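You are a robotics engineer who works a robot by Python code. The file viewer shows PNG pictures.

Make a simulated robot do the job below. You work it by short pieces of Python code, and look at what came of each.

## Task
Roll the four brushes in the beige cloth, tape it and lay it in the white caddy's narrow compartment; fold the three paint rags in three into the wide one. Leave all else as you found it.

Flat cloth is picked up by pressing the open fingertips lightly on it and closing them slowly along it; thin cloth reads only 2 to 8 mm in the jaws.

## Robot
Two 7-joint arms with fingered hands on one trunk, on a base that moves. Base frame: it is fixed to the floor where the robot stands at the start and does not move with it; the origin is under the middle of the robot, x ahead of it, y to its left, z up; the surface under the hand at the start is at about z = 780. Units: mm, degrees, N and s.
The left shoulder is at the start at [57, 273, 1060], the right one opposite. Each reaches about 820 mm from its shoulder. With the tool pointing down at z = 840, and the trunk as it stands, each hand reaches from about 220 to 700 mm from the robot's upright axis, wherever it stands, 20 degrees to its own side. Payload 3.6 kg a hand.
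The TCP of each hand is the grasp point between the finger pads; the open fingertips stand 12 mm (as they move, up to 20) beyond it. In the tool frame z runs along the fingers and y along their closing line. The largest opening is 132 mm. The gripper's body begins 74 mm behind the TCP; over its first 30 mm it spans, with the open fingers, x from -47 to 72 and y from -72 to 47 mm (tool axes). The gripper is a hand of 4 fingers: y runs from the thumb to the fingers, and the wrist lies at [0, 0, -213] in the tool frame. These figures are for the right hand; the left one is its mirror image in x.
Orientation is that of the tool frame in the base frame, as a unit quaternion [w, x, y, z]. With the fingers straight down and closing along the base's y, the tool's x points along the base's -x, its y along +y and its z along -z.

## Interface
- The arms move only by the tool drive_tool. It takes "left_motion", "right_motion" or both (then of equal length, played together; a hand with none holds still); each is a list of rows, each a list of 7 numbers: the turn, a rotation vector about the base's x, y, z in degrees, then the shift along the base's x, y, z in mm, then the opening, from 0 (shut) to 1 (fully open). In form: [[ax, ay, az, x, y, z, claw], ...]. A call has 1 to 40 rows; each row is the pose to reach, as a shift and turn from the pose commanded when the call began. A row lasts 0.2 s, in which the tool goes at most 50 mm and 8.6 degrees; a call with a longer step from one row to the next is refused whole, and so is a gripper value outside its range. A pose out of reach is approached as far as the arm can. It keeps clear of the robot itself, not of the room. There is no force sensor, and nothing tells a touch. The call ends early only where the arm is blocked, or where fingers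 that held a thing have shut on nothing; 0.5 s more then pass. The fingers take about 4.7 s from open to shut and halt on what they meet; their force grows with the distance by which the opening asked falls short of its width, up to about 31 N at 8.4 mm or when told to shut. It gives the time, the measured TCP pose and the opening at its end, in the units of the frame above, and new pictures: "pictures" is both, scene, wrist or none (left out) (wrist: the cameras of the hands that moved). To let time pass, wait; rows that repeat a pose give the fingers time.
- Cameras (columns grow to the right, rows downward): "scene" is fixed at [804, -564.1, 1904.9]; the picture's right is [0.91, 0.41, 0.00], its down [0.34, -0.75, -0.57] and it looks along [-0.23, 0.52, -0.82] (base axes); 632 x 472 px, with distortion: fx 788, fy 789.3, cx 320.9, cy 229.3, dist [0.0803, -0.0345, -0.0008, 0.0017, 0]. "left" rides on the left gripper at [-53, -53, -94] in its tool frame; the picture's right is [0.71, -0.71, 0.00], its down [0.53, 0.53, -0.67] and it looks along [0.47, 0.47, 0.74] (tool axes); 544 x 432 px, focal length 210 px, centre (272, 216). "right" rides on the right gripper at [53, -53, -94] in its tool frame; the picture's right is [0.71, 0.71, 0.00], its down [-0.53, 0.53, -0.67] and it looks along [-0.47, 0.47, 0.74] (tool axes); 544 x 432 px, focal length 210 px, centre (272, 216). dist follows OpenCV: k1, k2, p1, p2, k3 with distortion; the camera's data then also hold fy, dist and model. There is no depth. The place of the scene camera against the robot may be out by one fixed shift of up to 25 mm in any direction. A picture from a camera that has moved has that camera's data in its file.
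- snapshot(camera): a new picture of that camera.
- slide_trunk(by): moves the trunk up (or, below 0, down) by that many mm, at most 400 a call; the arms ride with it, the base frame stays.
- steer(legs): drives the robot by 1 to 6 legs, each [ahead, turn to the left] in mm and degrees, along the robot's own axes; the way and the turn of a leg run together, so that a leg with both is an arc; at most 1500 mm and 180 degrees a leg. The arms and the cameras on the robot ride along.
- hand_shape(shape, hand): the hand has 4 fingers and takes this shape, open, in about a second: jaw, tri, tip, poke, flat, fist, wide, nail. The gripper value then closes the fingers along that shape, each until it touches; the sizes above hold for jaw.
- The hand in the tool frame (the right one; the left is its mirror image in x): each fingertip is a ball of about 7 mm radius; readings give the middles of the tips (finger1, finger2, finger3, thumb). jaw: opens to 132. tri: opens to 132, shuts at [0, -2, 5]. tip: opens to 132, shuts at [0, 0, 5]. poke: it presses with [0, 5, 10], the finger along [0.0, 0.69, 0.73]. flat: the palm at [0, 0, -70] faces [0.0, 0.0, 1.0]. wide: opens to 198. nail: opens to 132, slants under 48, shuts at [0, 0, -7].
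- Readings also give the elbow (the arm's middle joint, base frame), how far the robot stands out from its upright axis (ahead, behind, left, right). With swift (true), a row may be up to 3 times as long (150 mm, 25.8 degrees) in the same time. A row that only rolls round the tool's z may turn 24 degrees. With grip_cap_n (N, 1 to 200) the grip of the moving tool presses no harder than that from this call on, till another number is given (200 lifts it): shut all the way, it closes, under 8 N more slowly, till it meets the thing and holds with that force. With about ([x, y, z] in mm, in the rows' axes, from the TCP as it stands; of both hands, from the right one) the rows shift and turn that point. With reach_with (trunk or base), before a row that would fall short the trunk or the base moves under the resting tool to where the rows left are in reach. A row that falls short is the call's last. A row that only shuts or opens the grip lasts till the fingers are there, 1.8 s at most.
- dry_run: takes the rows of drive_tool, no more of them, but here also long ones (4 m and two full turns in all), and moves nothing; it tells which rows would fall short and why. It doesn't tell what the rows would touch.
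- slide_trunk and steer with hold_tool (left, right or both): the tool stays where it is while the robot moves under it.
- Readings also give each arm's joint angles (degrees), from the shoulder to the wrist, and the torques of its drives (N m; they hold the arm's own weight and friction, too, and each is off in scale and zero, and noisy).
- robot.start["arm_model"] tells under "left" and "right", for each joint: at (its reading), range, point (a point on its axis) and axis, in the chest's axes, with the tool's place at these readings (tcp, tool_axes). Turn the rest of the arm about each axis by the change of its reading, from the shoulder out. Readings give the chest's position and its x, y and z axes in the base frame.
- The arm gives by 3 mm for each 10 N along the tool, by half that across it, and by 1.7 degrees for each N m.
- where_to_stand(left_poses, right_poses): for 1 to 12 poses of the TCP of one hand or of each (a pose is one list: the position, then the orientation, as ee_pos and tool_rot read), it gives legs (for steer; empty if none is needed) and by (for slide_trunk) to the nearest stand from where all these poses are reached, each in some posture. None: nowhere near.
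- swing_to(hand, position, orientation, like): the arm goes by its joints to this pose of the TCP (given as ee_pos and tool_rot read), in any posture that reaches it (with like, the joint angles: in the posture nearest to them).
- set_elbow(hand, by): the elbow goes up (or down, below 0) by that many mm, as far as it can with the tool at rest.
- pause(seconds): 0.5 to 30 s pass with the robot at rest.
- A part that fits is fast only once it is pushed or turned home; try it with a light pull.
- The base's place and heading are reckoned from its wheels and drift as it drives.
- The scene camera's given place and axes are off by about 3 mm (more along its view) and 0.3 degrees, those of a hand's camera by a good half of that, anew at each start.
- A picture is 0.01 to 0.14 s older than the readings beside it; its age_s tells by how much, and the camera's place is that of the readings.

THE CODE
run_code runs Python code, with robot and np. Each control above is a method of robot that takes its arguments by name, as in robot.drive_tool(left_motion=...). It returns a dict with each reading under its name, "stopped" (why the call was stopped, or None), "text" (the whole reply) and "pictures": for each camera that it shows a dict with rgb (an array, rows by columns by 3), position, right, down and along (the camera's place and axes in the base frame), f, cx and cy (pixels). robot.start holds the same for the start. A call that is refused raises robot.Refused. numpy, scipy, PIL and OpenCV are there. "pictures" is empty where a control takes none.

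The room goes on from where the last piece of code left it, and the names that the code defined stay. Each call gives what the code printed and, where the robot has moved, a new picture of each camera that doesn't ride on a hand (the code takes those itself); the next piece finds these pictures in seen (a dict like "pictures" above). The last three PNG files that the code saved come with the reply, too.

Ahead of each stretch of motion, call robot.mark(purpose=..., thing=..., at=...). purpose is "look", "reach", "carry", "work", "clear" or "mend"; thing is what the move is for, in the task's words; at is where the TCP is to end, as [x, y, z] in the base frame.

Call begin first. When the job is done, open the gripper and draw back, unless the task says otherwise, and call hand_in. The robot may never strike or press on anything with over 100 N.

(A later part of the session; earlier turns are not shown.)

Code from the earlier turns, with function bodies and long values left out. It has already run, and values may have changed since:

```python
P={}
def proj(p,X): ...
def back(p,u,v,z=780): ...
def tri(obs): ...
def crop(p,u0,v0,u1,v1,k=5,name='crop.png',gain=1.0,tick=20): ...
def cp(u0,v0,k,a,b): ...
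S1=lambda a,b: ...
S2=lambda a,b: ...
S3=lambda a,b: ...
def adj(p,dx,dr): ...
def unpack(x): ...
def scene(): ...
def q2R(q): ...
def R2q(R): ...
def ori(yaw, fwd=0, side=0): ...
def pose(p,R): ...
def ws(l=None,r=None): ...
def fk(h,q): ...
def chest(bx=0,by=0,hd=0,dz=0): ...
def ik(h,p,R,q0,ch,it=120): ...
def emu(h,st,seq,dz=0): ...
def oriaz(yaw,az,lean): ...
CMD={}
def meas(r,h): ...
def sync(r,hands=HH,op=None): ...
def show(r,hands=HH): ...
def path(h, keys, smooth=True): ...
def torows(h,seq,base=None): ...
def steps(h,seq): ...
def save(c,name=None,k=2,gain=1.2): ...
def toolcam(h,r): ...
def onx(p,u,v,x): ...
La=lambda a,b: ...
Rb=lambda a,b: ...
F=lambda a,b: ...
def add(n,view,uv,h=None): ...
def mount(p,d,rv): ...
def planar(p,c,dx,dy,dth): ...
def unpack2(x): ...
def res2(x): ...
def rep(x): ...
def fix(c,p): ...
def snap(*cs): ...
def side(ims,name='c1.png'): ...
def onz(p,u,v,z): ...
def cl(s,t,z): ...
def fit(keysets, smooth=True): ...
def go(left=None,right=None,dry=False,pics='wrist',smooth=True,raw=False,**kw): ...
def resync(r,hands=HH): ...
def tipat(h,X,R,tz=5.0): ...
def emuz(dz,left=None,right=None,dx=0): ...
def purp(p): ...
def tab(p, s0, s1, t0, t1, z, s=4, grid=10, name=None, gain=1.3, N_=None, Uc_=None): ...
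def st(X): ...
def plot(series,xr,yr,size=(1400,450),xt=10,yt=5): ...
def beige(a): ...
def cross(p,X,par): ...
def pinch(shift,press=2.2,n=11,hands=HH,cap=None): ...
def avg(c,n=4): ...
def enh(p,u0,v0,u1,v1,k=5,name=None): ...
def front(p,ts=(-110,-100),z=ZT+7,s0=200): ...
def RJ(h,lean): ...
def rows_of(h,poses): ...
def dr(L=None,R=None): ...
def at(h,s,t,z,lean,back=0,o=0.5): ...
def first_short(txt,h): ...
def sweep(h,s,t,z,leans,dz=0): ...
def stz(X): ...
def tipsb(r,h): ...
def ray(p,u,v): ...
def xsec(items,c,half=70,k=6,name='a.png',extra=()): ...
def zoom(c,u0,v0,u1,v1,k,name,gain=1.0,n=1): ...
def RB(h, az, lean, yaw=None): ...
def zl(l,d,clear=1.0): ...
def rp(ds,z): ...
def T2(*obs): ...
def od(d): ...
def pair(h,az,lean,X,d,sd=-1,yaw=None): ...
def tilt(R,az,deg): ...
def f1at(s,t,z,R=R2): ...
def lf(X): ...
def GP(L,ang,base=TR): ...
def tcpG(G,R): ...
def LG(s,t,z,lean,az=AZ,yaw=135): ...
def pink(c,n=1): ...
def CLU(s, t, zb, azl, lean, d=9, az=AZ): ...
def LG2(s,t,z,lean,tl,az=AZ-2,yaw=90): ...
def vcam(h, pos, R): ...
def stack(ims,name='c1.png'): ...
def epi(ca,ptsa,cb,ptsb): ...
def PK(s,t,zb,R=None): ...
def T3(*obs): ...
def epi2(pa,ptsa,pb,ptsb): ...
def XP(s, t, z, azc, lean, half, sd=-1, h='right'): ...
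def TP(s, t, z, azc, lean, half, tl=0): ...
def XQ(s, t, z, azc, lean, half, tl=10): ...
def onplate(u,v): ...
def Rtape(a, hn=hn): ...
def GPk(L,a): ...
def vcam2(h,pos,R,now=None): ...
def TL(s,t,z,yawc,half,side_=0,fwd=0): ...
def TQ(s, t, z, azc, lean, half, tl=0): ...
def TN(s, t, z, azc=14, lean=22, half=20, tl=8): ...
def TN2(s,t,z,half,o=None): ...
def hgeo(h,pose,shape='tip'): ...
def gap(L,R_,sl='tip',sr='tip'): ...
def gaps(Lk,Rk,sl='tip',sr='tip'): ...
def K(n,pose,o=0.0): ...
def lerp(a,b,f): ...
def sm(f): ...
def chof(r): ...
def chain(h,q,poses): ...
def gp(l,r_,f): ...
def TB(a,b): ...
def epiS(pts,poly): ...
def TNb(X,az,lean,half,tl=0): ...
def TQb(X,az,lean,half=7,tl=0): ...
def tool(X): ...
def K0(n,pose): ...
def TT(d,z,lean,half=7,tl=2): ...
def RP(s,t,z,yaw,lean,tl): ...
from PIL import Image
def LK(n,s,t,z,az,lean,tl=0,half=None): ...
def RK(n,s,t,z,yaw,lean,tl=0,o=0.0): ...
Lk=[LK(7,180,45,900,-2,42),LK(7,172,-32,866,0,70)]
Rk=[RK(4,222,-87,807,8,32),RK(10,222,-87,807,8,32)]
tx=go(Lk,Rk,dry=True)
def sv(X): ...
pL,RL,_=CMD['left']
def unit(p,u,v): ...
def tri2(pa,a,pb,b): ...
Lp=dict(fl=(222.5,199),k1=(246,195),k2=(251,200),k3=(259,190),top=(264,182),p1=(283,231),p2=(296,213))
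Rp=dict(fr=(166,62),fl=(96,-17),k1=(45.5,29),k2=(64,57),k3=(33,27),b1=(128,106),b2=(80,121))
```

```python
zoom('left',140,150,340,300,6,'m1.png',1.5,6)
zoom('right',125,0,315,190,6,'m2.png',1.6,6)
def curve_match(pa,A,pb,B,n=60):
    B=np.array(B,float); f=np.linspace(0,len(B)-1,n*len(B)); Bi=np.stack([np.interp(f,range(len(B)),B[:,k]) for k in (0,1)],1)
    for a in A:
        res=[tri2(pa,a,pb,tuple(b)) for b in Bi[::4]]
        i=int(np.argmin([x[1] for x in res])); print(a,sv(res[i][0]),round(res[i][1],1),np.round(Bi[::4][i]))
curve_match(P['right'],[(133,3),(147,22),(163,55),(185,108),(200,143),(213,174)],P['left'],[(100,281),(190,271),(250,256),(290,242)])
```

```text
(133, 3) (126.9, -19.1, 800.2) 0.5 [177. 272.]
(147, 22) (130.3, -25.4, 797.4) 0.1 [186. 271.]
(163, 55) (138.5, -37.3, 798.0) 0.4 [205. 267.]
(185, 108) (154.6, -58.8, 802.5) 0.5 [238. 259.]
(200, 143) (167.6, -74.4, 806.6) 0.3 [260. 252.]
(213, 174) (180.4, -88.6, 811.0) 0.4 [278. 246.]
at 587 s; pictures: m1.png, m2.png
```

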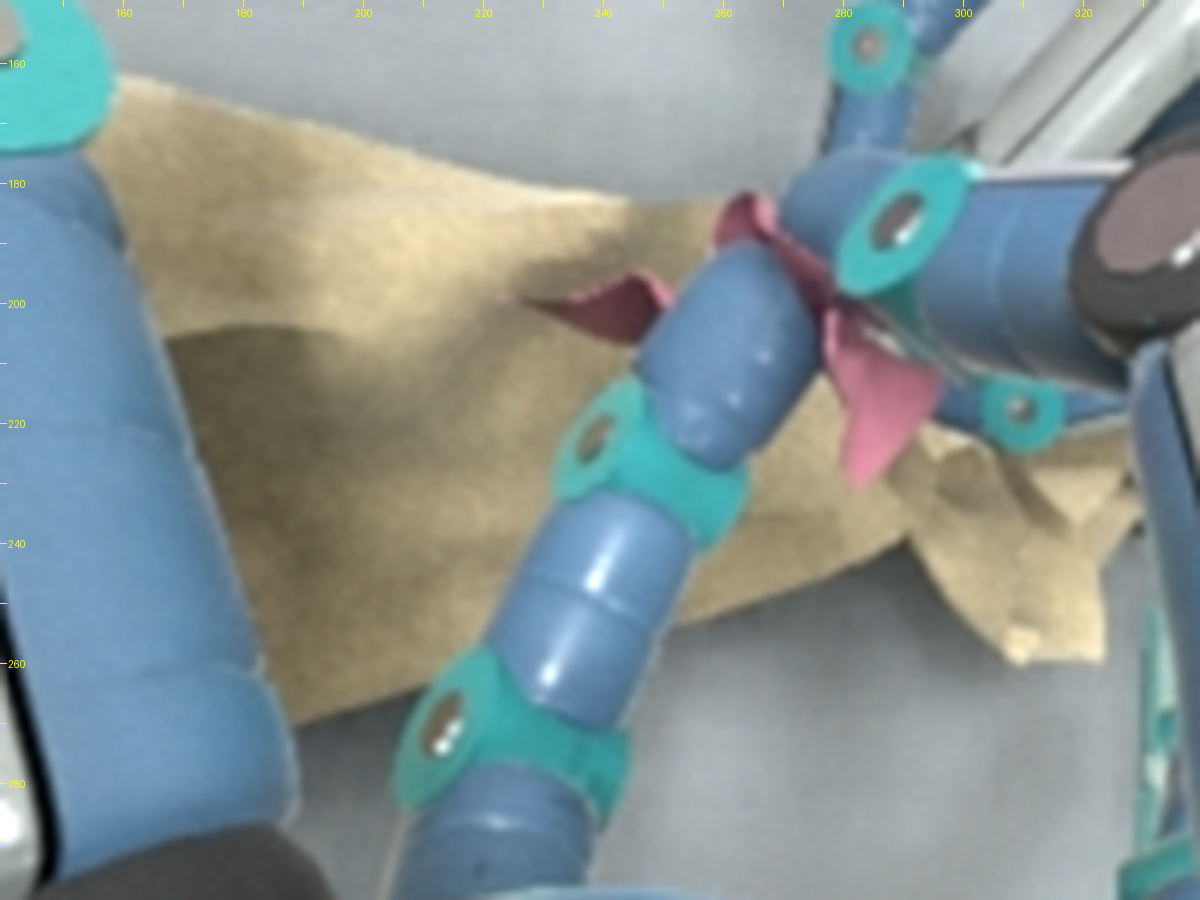

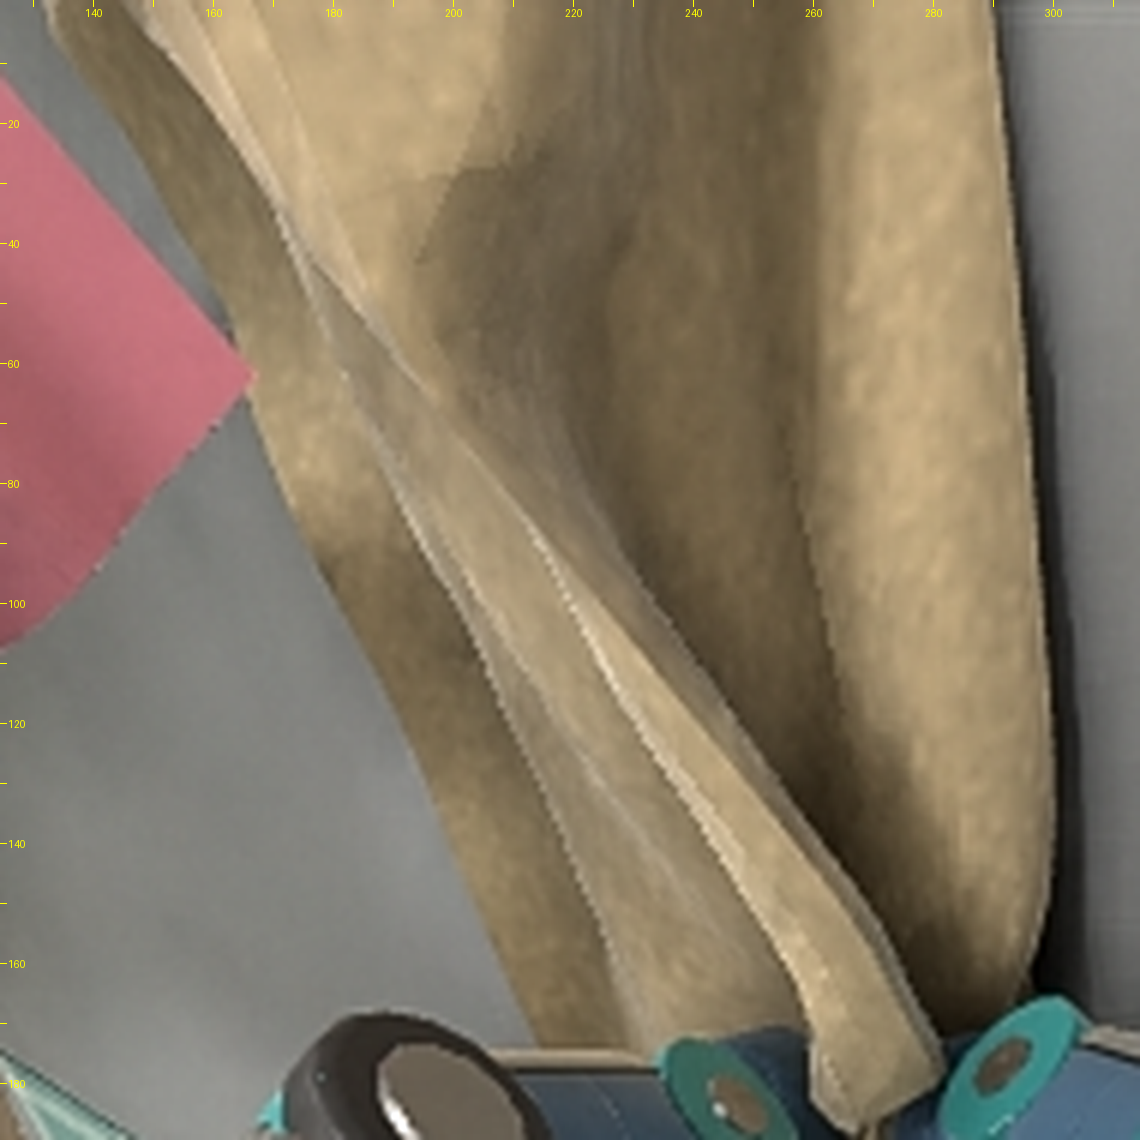

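```python
Lk=[LK(5,170,-31,843,-9,70),LK(4,161,-36,838,-10,70)]
Lk2=Lk+[LK(5,140,-48,824,-10,66),LK(4,124,-56,818,-10,64)]
tx=go(Lk2,None,dry=True)
tx=go(Lk,None,dry=True)
def look2():
    snap()
    zoom('left',170,150,330,290,6,'m1.png',1.4,4)
    zoom('right',20,0,300,200,4,'m2.png',1.5,4)
if tx.startswith('every'):
    robot.mark(purpose='work',thing='tape onto the tail of the beige cloth roll',at=[float(x) for x in Lk[-1][1]])
    r=go(Lk,None,pics='none'); look2()
```

```text
18 rows {'left': (np.float64(6.3), np.float64(1.8))}
every row is in reach
left fingertips at the last pose, as now bent (base frame): [[548.0, 44.0, 818.0], [539.0, -30.0, 815.0], [535.0, -112.0, 819.0], [545.0, -31.0, 825.0]]
9 rows {'left': (np.float64(6.3), np.float64(1.8))}
every row is in reach
left fingertips at the last pose, as now bent (base frame): [[582.0, 68.0, 838.0], [574.0, -6.0, 835.0], [569.0, -88.0, 839.0], [579.0, -7.0, 845.0]]
t 588.9 stopped None
left pos [573.1  -6.  839.2] d [-0.2  0.2 -0.5] rot err [-0.   0.3  0. ] w 7.0 q [ 121.   14.  -98.  116. -146.   94.  126.] tq [11.83, 5.43, 4.54, -0.89, -0.37, 0.45, 0.22]
   tips [[-75.0, 0.1, 3.6], [-0.1, 4.6, 2.9], [83.6, 0.2, 2.0], [0.2, -6.6, 4.1]]
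at 589 s; pictures: scene, m1.png, m2.png
```

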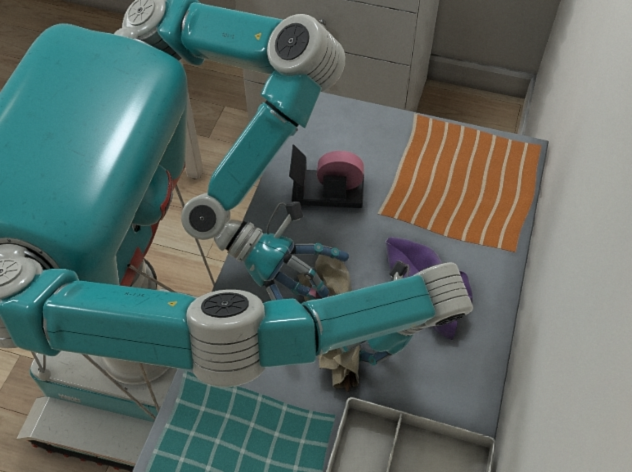

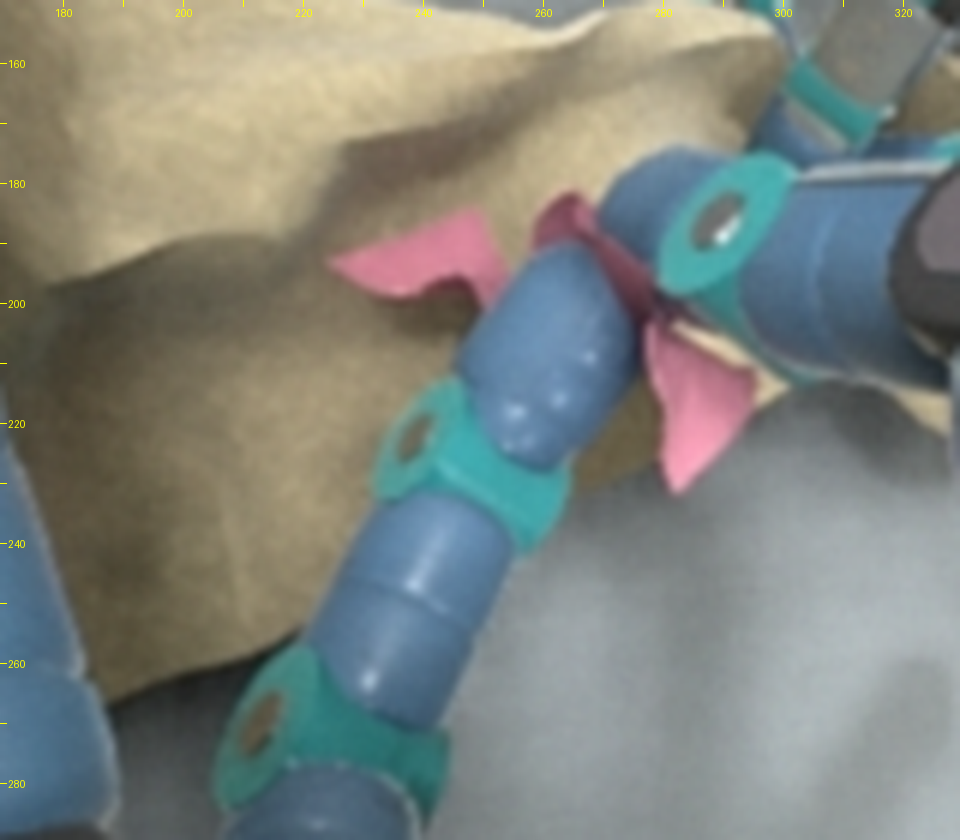

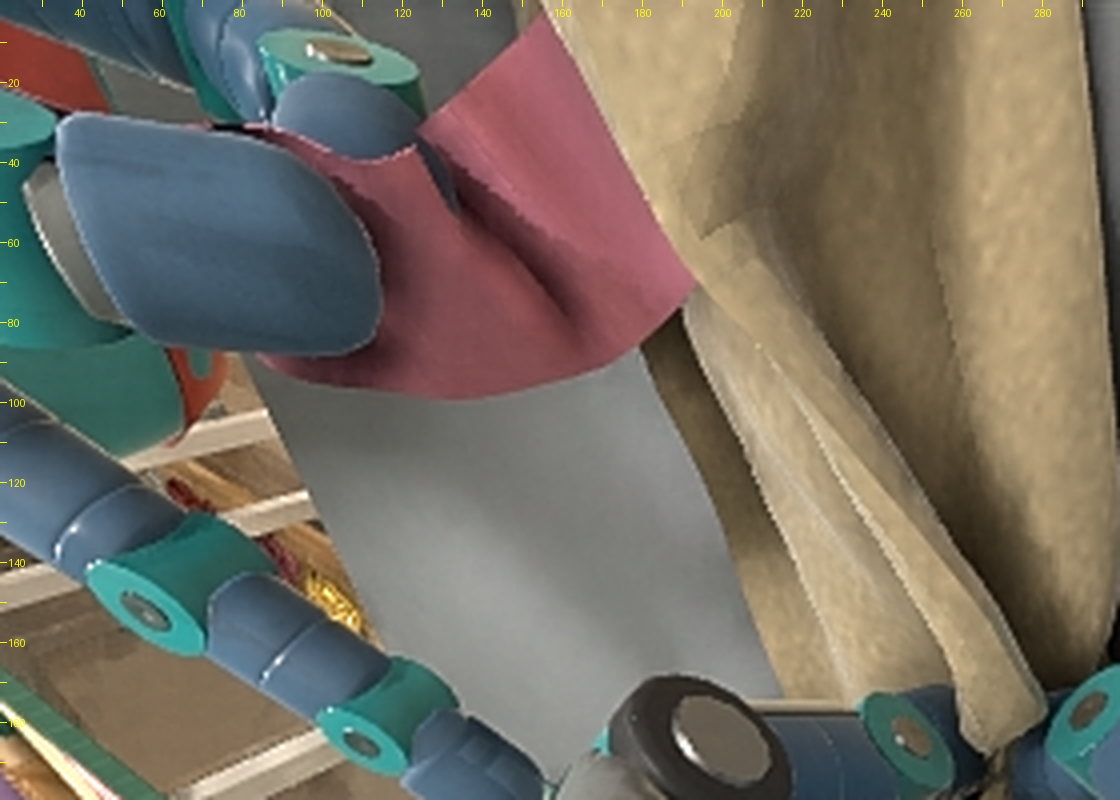

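```python
for a,b in (((224.5,193.5),(155,3)),((248.5,184.5),(192,70))):
    X,e,k=tri2(P['left'],a,P['right'],b); print(sv(X),round(e,1))
curve_match(P['right'],[(180,88),(195,120),(213,174)],P['left'],[(150,275),(187,267),(219,255),(266,231),(295,219),(308,214)])
PL0,PR0=P['left'],P['right']
Lk=[LK(5,145,-45,828,-10,68)]
tx=go(Lk,None,dry=True)
if tx.startswith('every'):
    robot.mark(purpose='work',thing='tape onto the tail of the beige cloth roll',at=[float(x) for x in Lk[-1][1]])
    r=go(Lk,None,pics='none'); look2()
```

```text
(163.3, -15.5, 814.6) 0.1
(179.2, -32.5, 814.4) 2.8
(180, 88) (148.5, -50.8, 798.7) 0.1 [251. 239.]
(195, 120) (160.3, -64.5, 801.6) 0.3 [269. 230.]
(213, 174) (179.2, -89.4, 809.7) 0.3 [299. 217.]
5 rows {'left': (np.float64(4.2), np.float64(0.4))}
every row is in reach
left fingertips at the last pose, as now bent (base frame): [[567.0, 58.0, 828.0], [559.0, -17.0, 825.0], [554.0, -100.0, 829.0], [565.0, -17.0, 834.0]]
t 590.3 stopped None
left pos [558.8 -16.9 829.8] d [ 0.3  0.1 -0.1] rot err [-0.2 -0.1  0.1] w 7.4 q [ 120.   11.  -97.  115. -144.   95.  127.] tq [11.88, 4.66, 4.31, -0.95, -0.3, 0.41, 0.16]
   tips [[-75.0, 0.1, 3.6], [0.7, 3.0, 2.2], [83.6, 0.2, 2.0], [0.2, -6.6, 4.1]]
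at 591 s; pictures: scene, m1.png, m2.png
```

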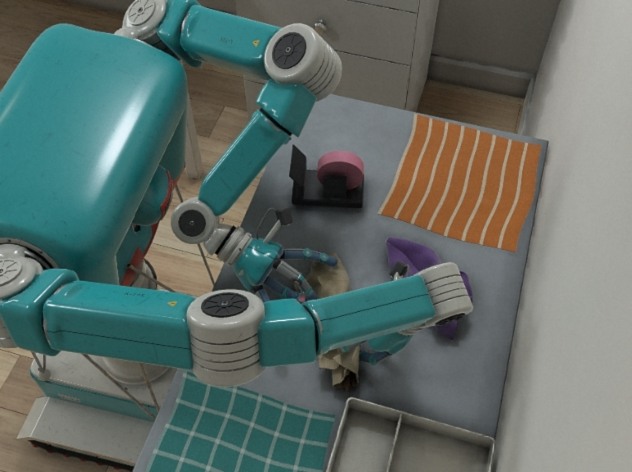

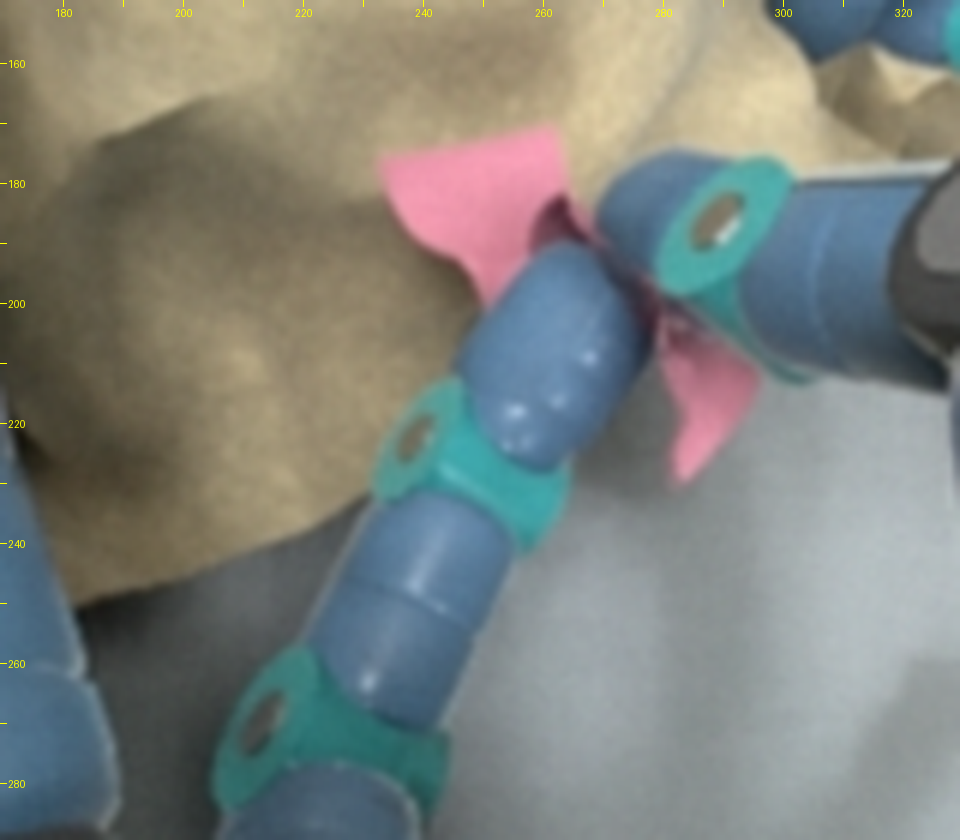

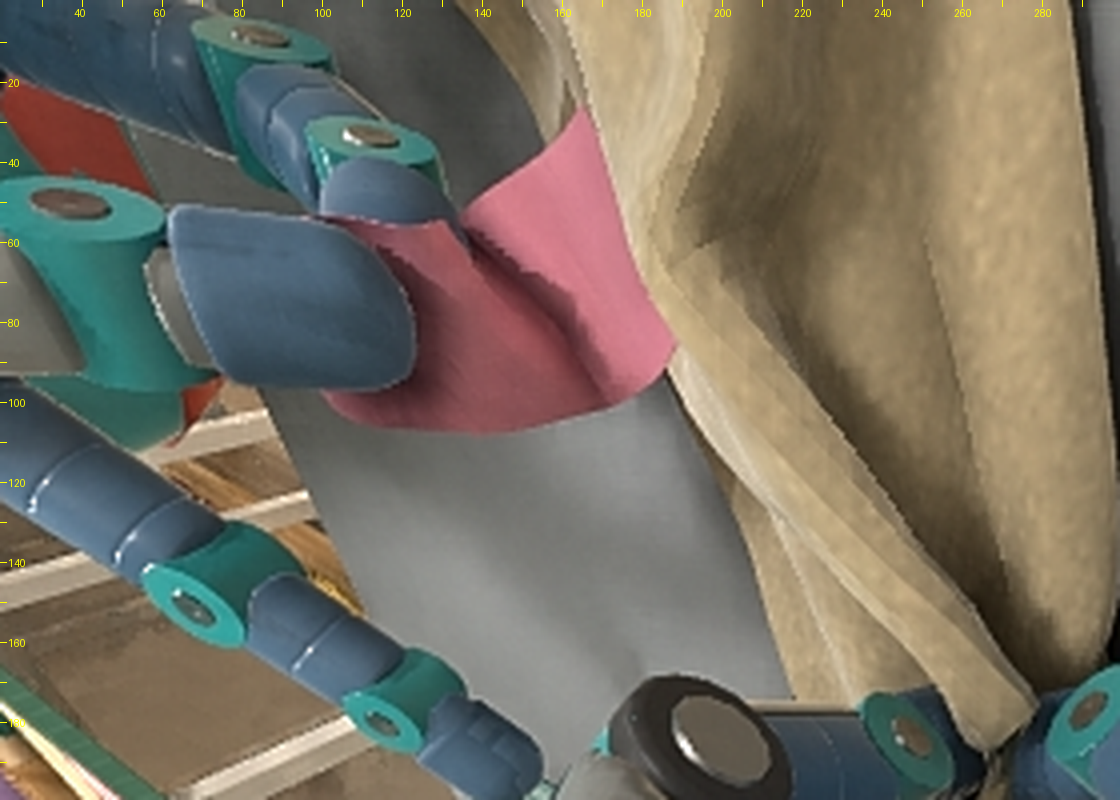

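```python
for a,b in (((232.5,176),(165,26)),((262,170.5),(189,85)),((250,200),(135,54)),((263,182),(137,56))):
    X,e,k=tri2(P['left'],a,P['right'],b); print(sv(X),round(e,1))
curve_match(P['right'],[(134,3),(148,20),(155,35),(195,110),(205,140),(217,174)],P['left'],[(150,256),(182,251),(210,242),(232,232),(270,213),(300,198),(310,193)])
pL,RL,_=CMD['left']
for T in ([0.7,3,2.2],[0,-6.6,4.1]): 
    X=pL+RL.apply(T); print('tip',sv(X),np.round(np.ravel(proj(P['right'],X))))
Image.fromarray(P['left']['rgb']).resize((1088,864),Image.LANCZOS).save('c_left.png')
zoom('scene',290,235,385,400,7,'m2.png',1.5,4)
zoom('right',90,10,210,130,9,'m1.png',1.5,6)
```

```text
(158.5, -23.9, 809.0) 2.3
(172.2, -42.3, 812.6) 2.0
(143.7, -35.4, 817.1) 1.6
(154.4, -35.3, 824.0) 5.5
(134, 3) (112.4, -20.0, 790.1) 0.2 [191. 248.]
(148, 20) (116.6, -26.2, 787.0) 0.3 [201. 245.]
(155, 35) (120.9, -32.1, 787.7) 0.2 [211. 241.]
(195, 110) (150.5, -64.1, 792.2) 0.4 [262. 217.]
(205, 140) (162.9, -77.2, 798.1) 0.2 [281. 208.]
(217, 174) (178.1, -92.7, 805.3) 0.1 [302. 197.]
tip (141.2, -45.0, 826.3) [121.  81.]
tip (146.6, -45.3, 834.5) [110.  88.]
at 591 s; pictures: c_left.png, m2.png, m1.png
```

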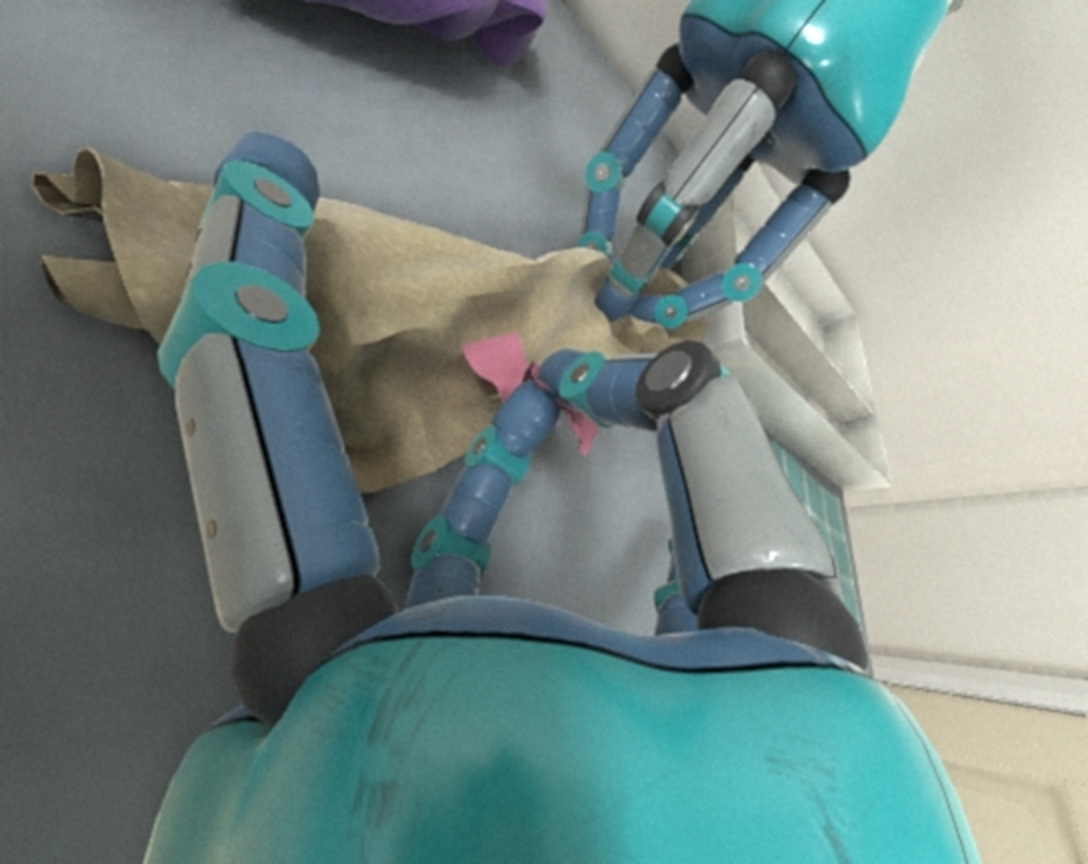

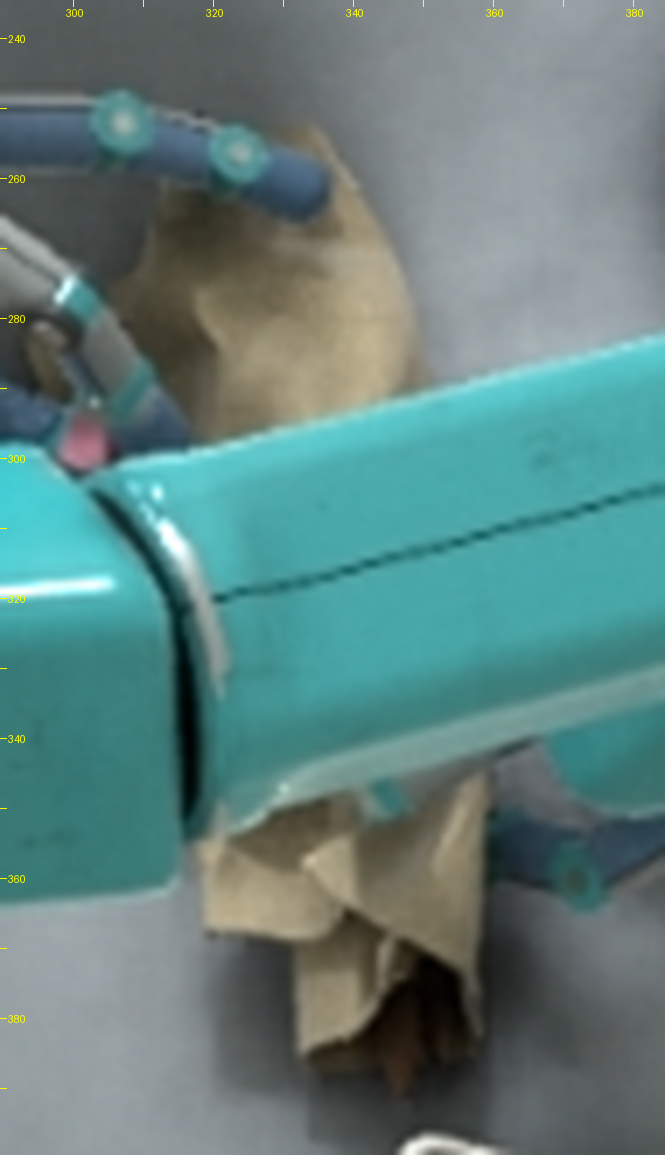

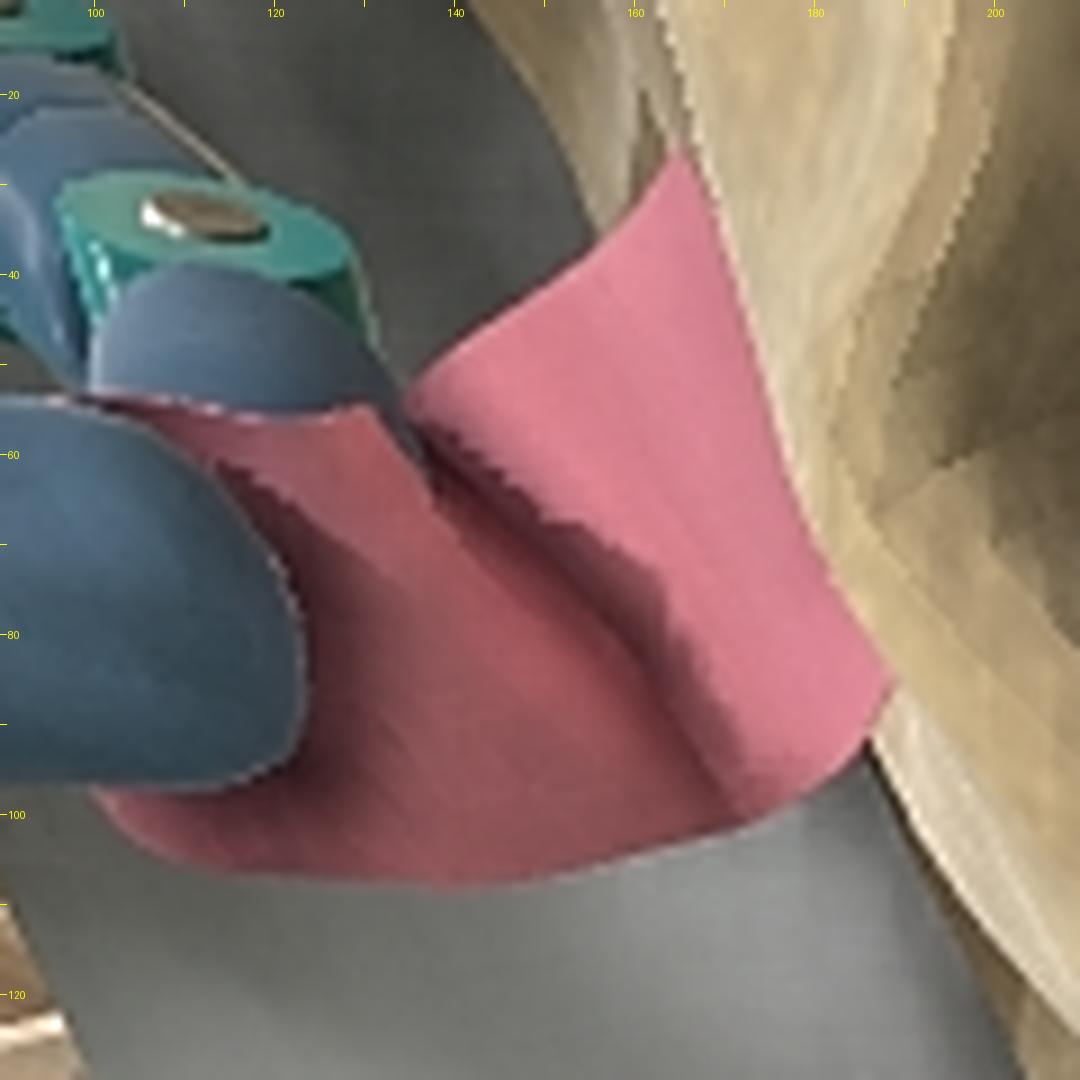

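```python
Lk=[LK(9,147,-45,828,-10,66)]
Rk=[RK(9,212,-87,846,8,32)]
tx=go(Lk,Rk,dry=True)
print(gap(Lk[-1][1:],Rk[-1][1:],'tip','jaw'))
if tx.startswith('every'):
    robot.mark(purpose='work',thing='tape onto the tail of the beige cloth roll',at=[float(x) for x in Rk[-1][1]])
    r=go(Lk,Rk,pics='none'); snap()
    for c in ('left','right'): Image.fromarray(P[c]['rgb']).resize((1088,864),Image.LANCZOS).save(f'c_{c}.png')
```

```text
9 rows {'left': (np.float64(0.2), np.float64(0.2)), 'right': (np.float64(4.5), np.float64(0.0))}
every row is in reach
left fingertips at the last pose, as now bent (base frame): [[569.0, 58.0, 828.0], [561.0, -17.0, 825.0], [556.0, -100.0, 829.0], [566.0, -17.0, 835.0]]
right fingertips at the last pose, as now bent (base frame): [[635.0, -46.0, 840.0], [640.0, -57.0, 838.0], [630.0, -58.0, 846.0], [625.0, -47.0, 847.0]]
(49.6, array([146., -45., 842.]), array([204., -72., 865.]))
t 592.9 stopped None
left pos [560.9 -16.8 830.3] d [ 0.4 -0.1  0.3] rot err [-0.1 -0.3 -0. ] w 7.0 q [ 121.   12.  -96.  115. -142.   93.  126.] tq [10.8, 4.81, 4.37, -1.35, -0.35, 0.32, 0.12]
   tips [[-75.0, 0.1, 3.6], [0.2, 4.3, 1.1], [83.6, 0.2, 2.0], [-0.3, -6.3, 3.6]]
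right pos [634.8 -51.3 845.6] d [ 0.4  0.2 -0.4] rot err [-0.3  0.  -0.1] w 7.0 q [ 114.   33. -102.   54.  138. -108.   81.] tq [19.79, 6.51, 2.53, -1.42, 0.26, -0.21, 0.03]
   tips [[7.8, 0.3, 3.8], [-0.2, 9.8, 5.0], [-7.0, 0.1, 4.4], [0.1, -9.7, 5.1]]
at 593 s; pictures: scene, c_left.png, c_right.png
```

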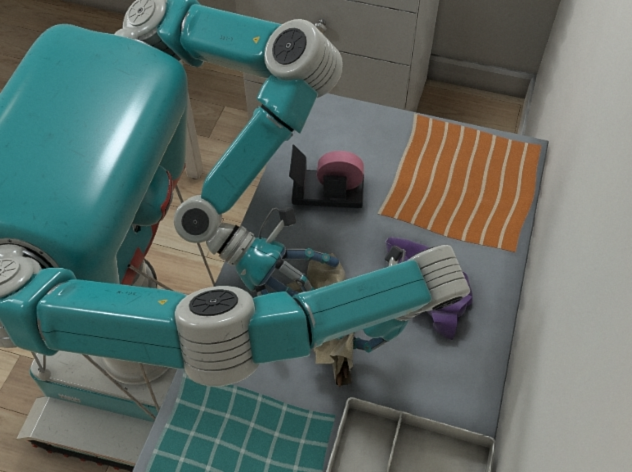

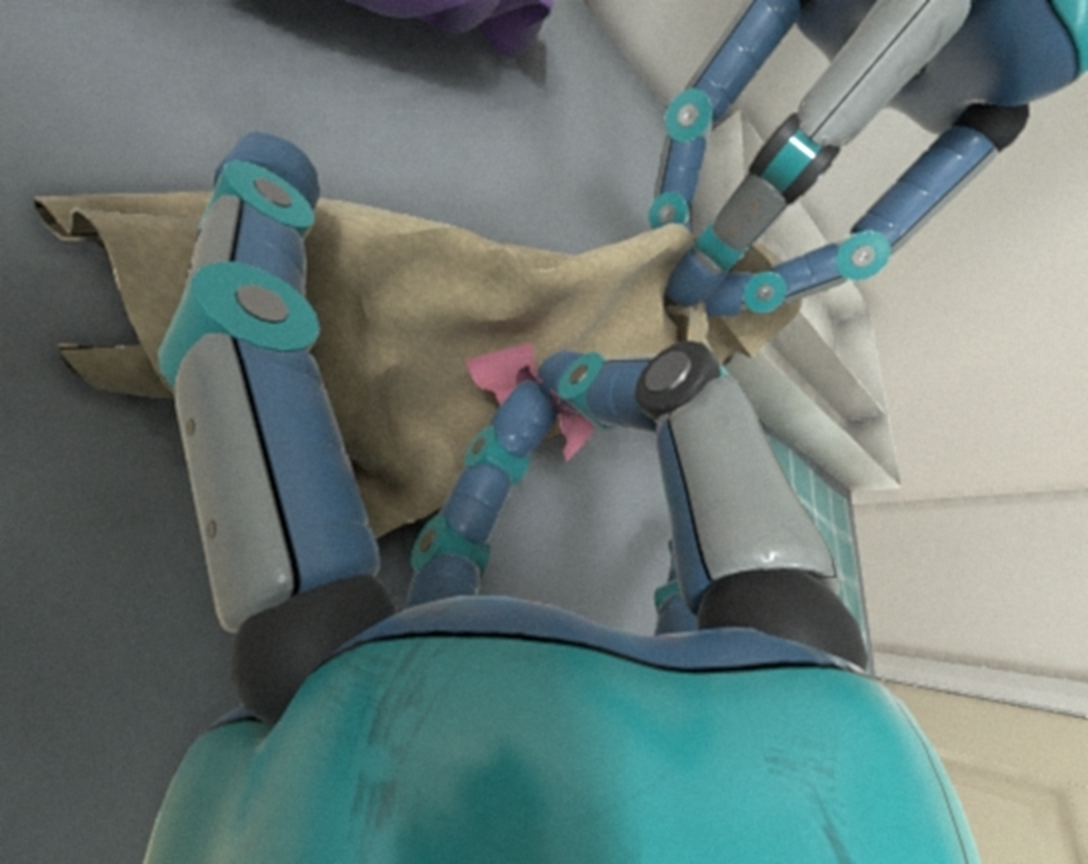

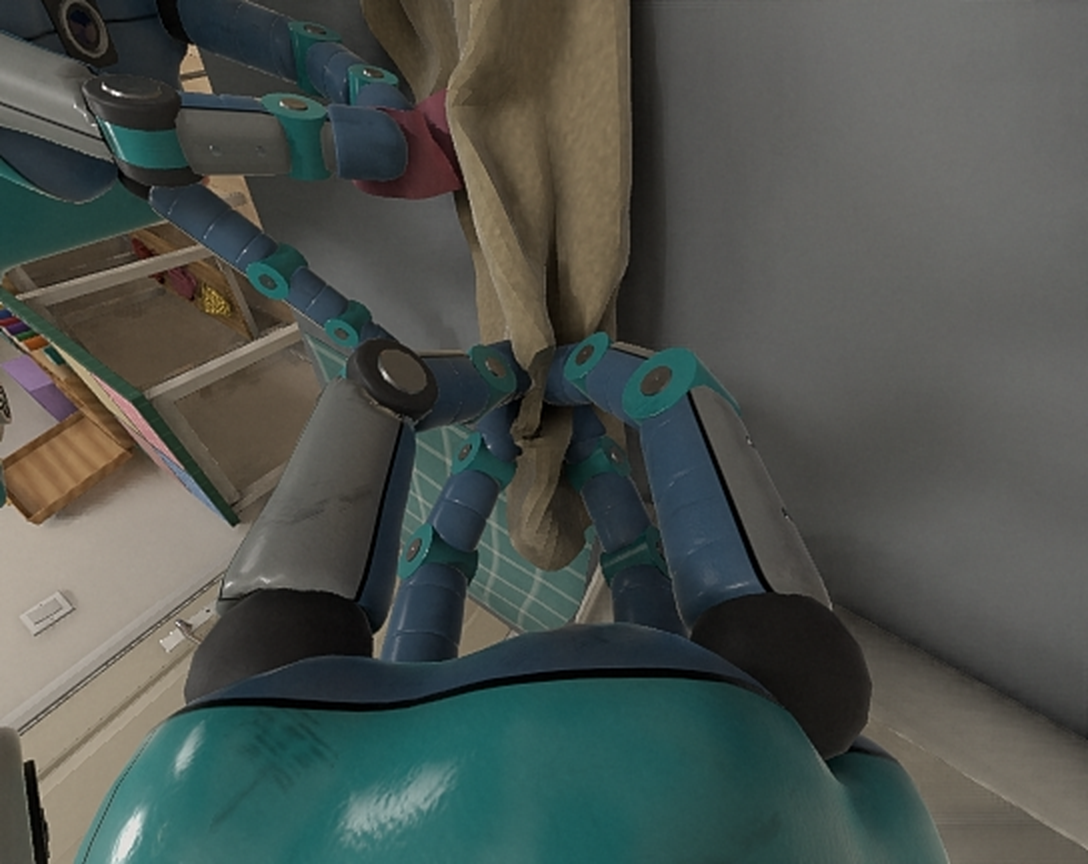

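```python
zoom('left',170,100,370,290,6,'m1.png',1.5,6)
zoom('right',150,0,330,190,6,'m2.png',1.7,6)
zoom('scene',285,235,385,400,7,'m3.png',1.5,6)
```

```text
at 593 s; pictures: m1.png, m2.png, m3.png
```

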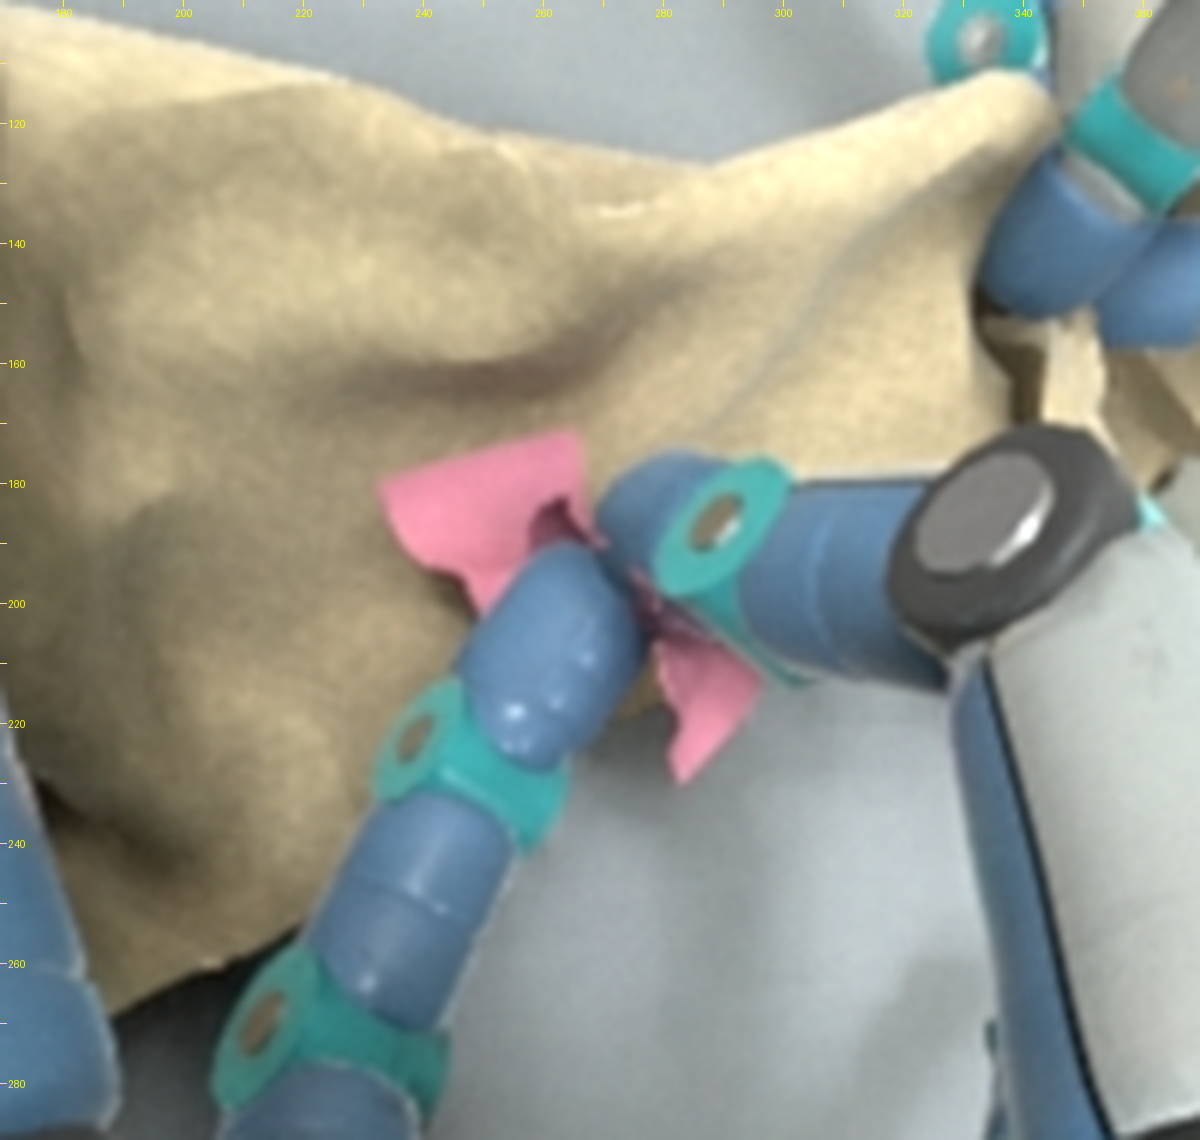

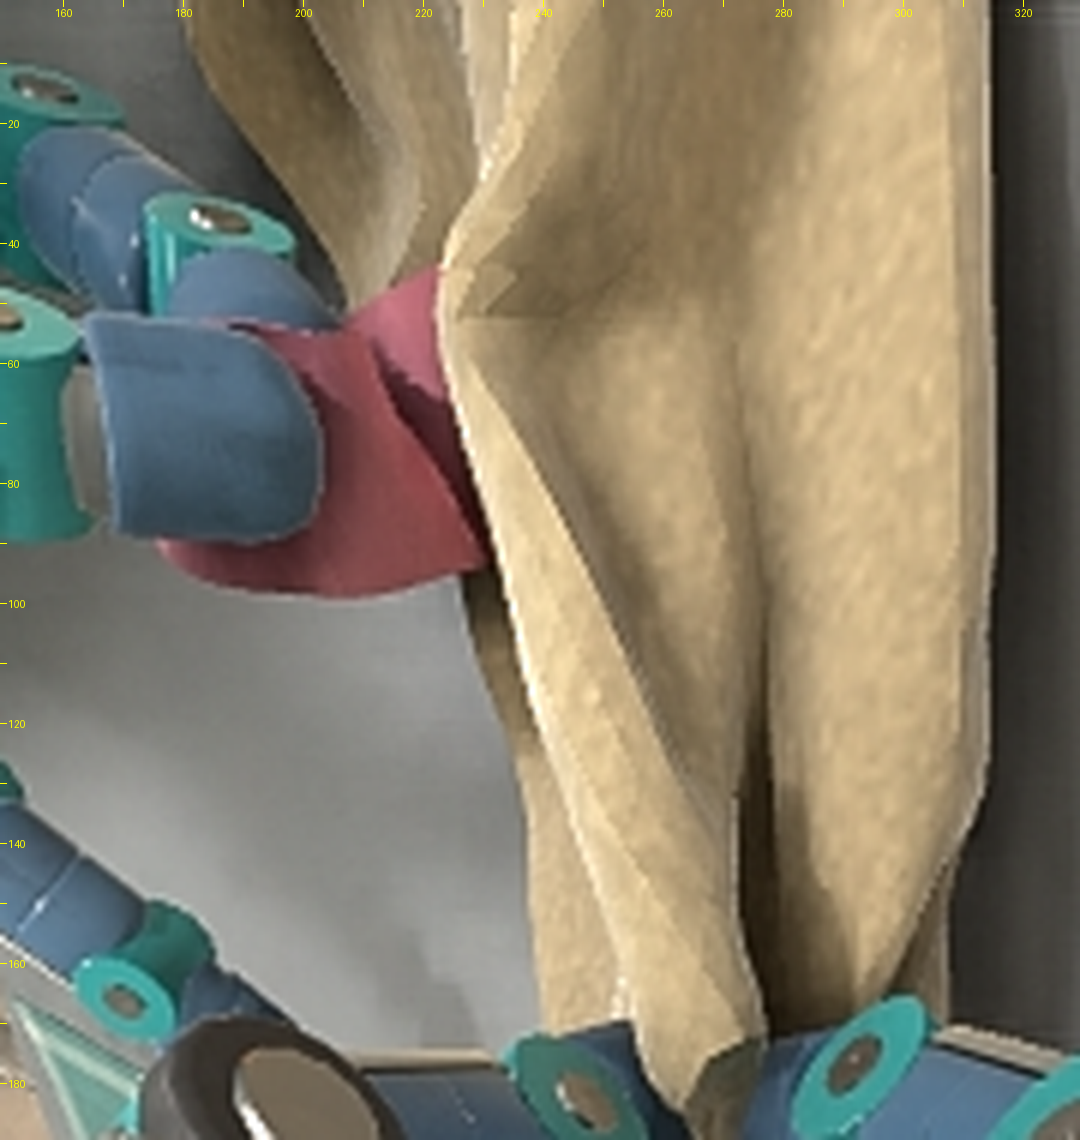

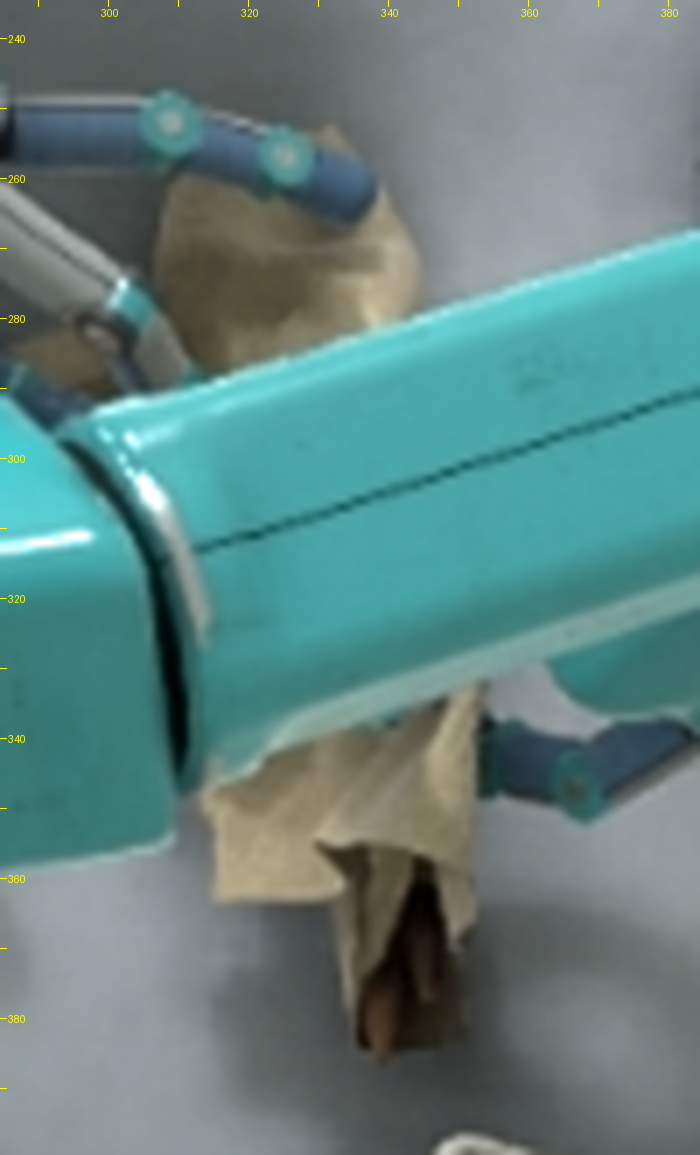

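```python
def LF(n,s,t,z,az,lean,half,tl=0):
    # finger2 tip centre at (s,t,z)
    p,R,o=TQ(s,t,z,az,lean,max(half,7),tl)
    X=cl(s,t,z); X=np.array([X[0],X[1],z],float)
    return (n,X-R.apply([0,half,4.5]),R,o if half>7 else 0.0)
pL,RL,_=CMD['left']; print(sv(pL+RL.apply([0.2,4.3,1.1])), cl(100,0,800), [round(TQ(100,0,800,0,0,h,0)[2],3) for h in (7,10,16,25,35)])
Lk=[LF(5,143,-45,823,-10,64,15),LF(5,132,-51,818,-10,62,20)]
tx=go(Lk,None,dry=True)
if tx.startswith('every'):
    robot.mark(purpose='clear',thing='tape',at=[float(x) for x in Lk[-1][1]])
    r=go(Lk,None,pics='none'); snap()
    zoom('left',170,110,350,290,6,'m1.png',1.5,4)
    zoom('right',130,0,330,190,5,'m2.png',1.7,4)
```

```text
(141.7, -44.3, 825.7) [513.37679192  22.44689322 800.        ] [0.0, 0.045, 0.136, 0.273, 0.424]
10 rows {'left': (np.float64(3.2), np.float64(0.4))}
every row is in reach
left fingertips at the last pose, as now bent (base frame): [[565.0, 50.0, 835.0], [556.0, -25.0, 833.0], [552.0, -108.0, 837.0], [563.0, -25.0, 842.0]]
t 595.5 stopped None
left pos [556.6 -24.9 838. ] d [0.3 0.1 0.2] rot err [-0.   0.1 -0. ] w 26.5 q [ 122.   13.  -92.  114. -136.   91.  122.] tq [10.47, 4.74, 4.15, -1.48, -0.43, 0.29, 0.21]
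   tips [[-95.9, 0.1, -9.2], [0.1, 18.8, 4.9], [95.7, 0.5, -9.0], [0.2, -20.6, 5.0]]
at 596 s; pictures: scene, m1.png, m2.png
```

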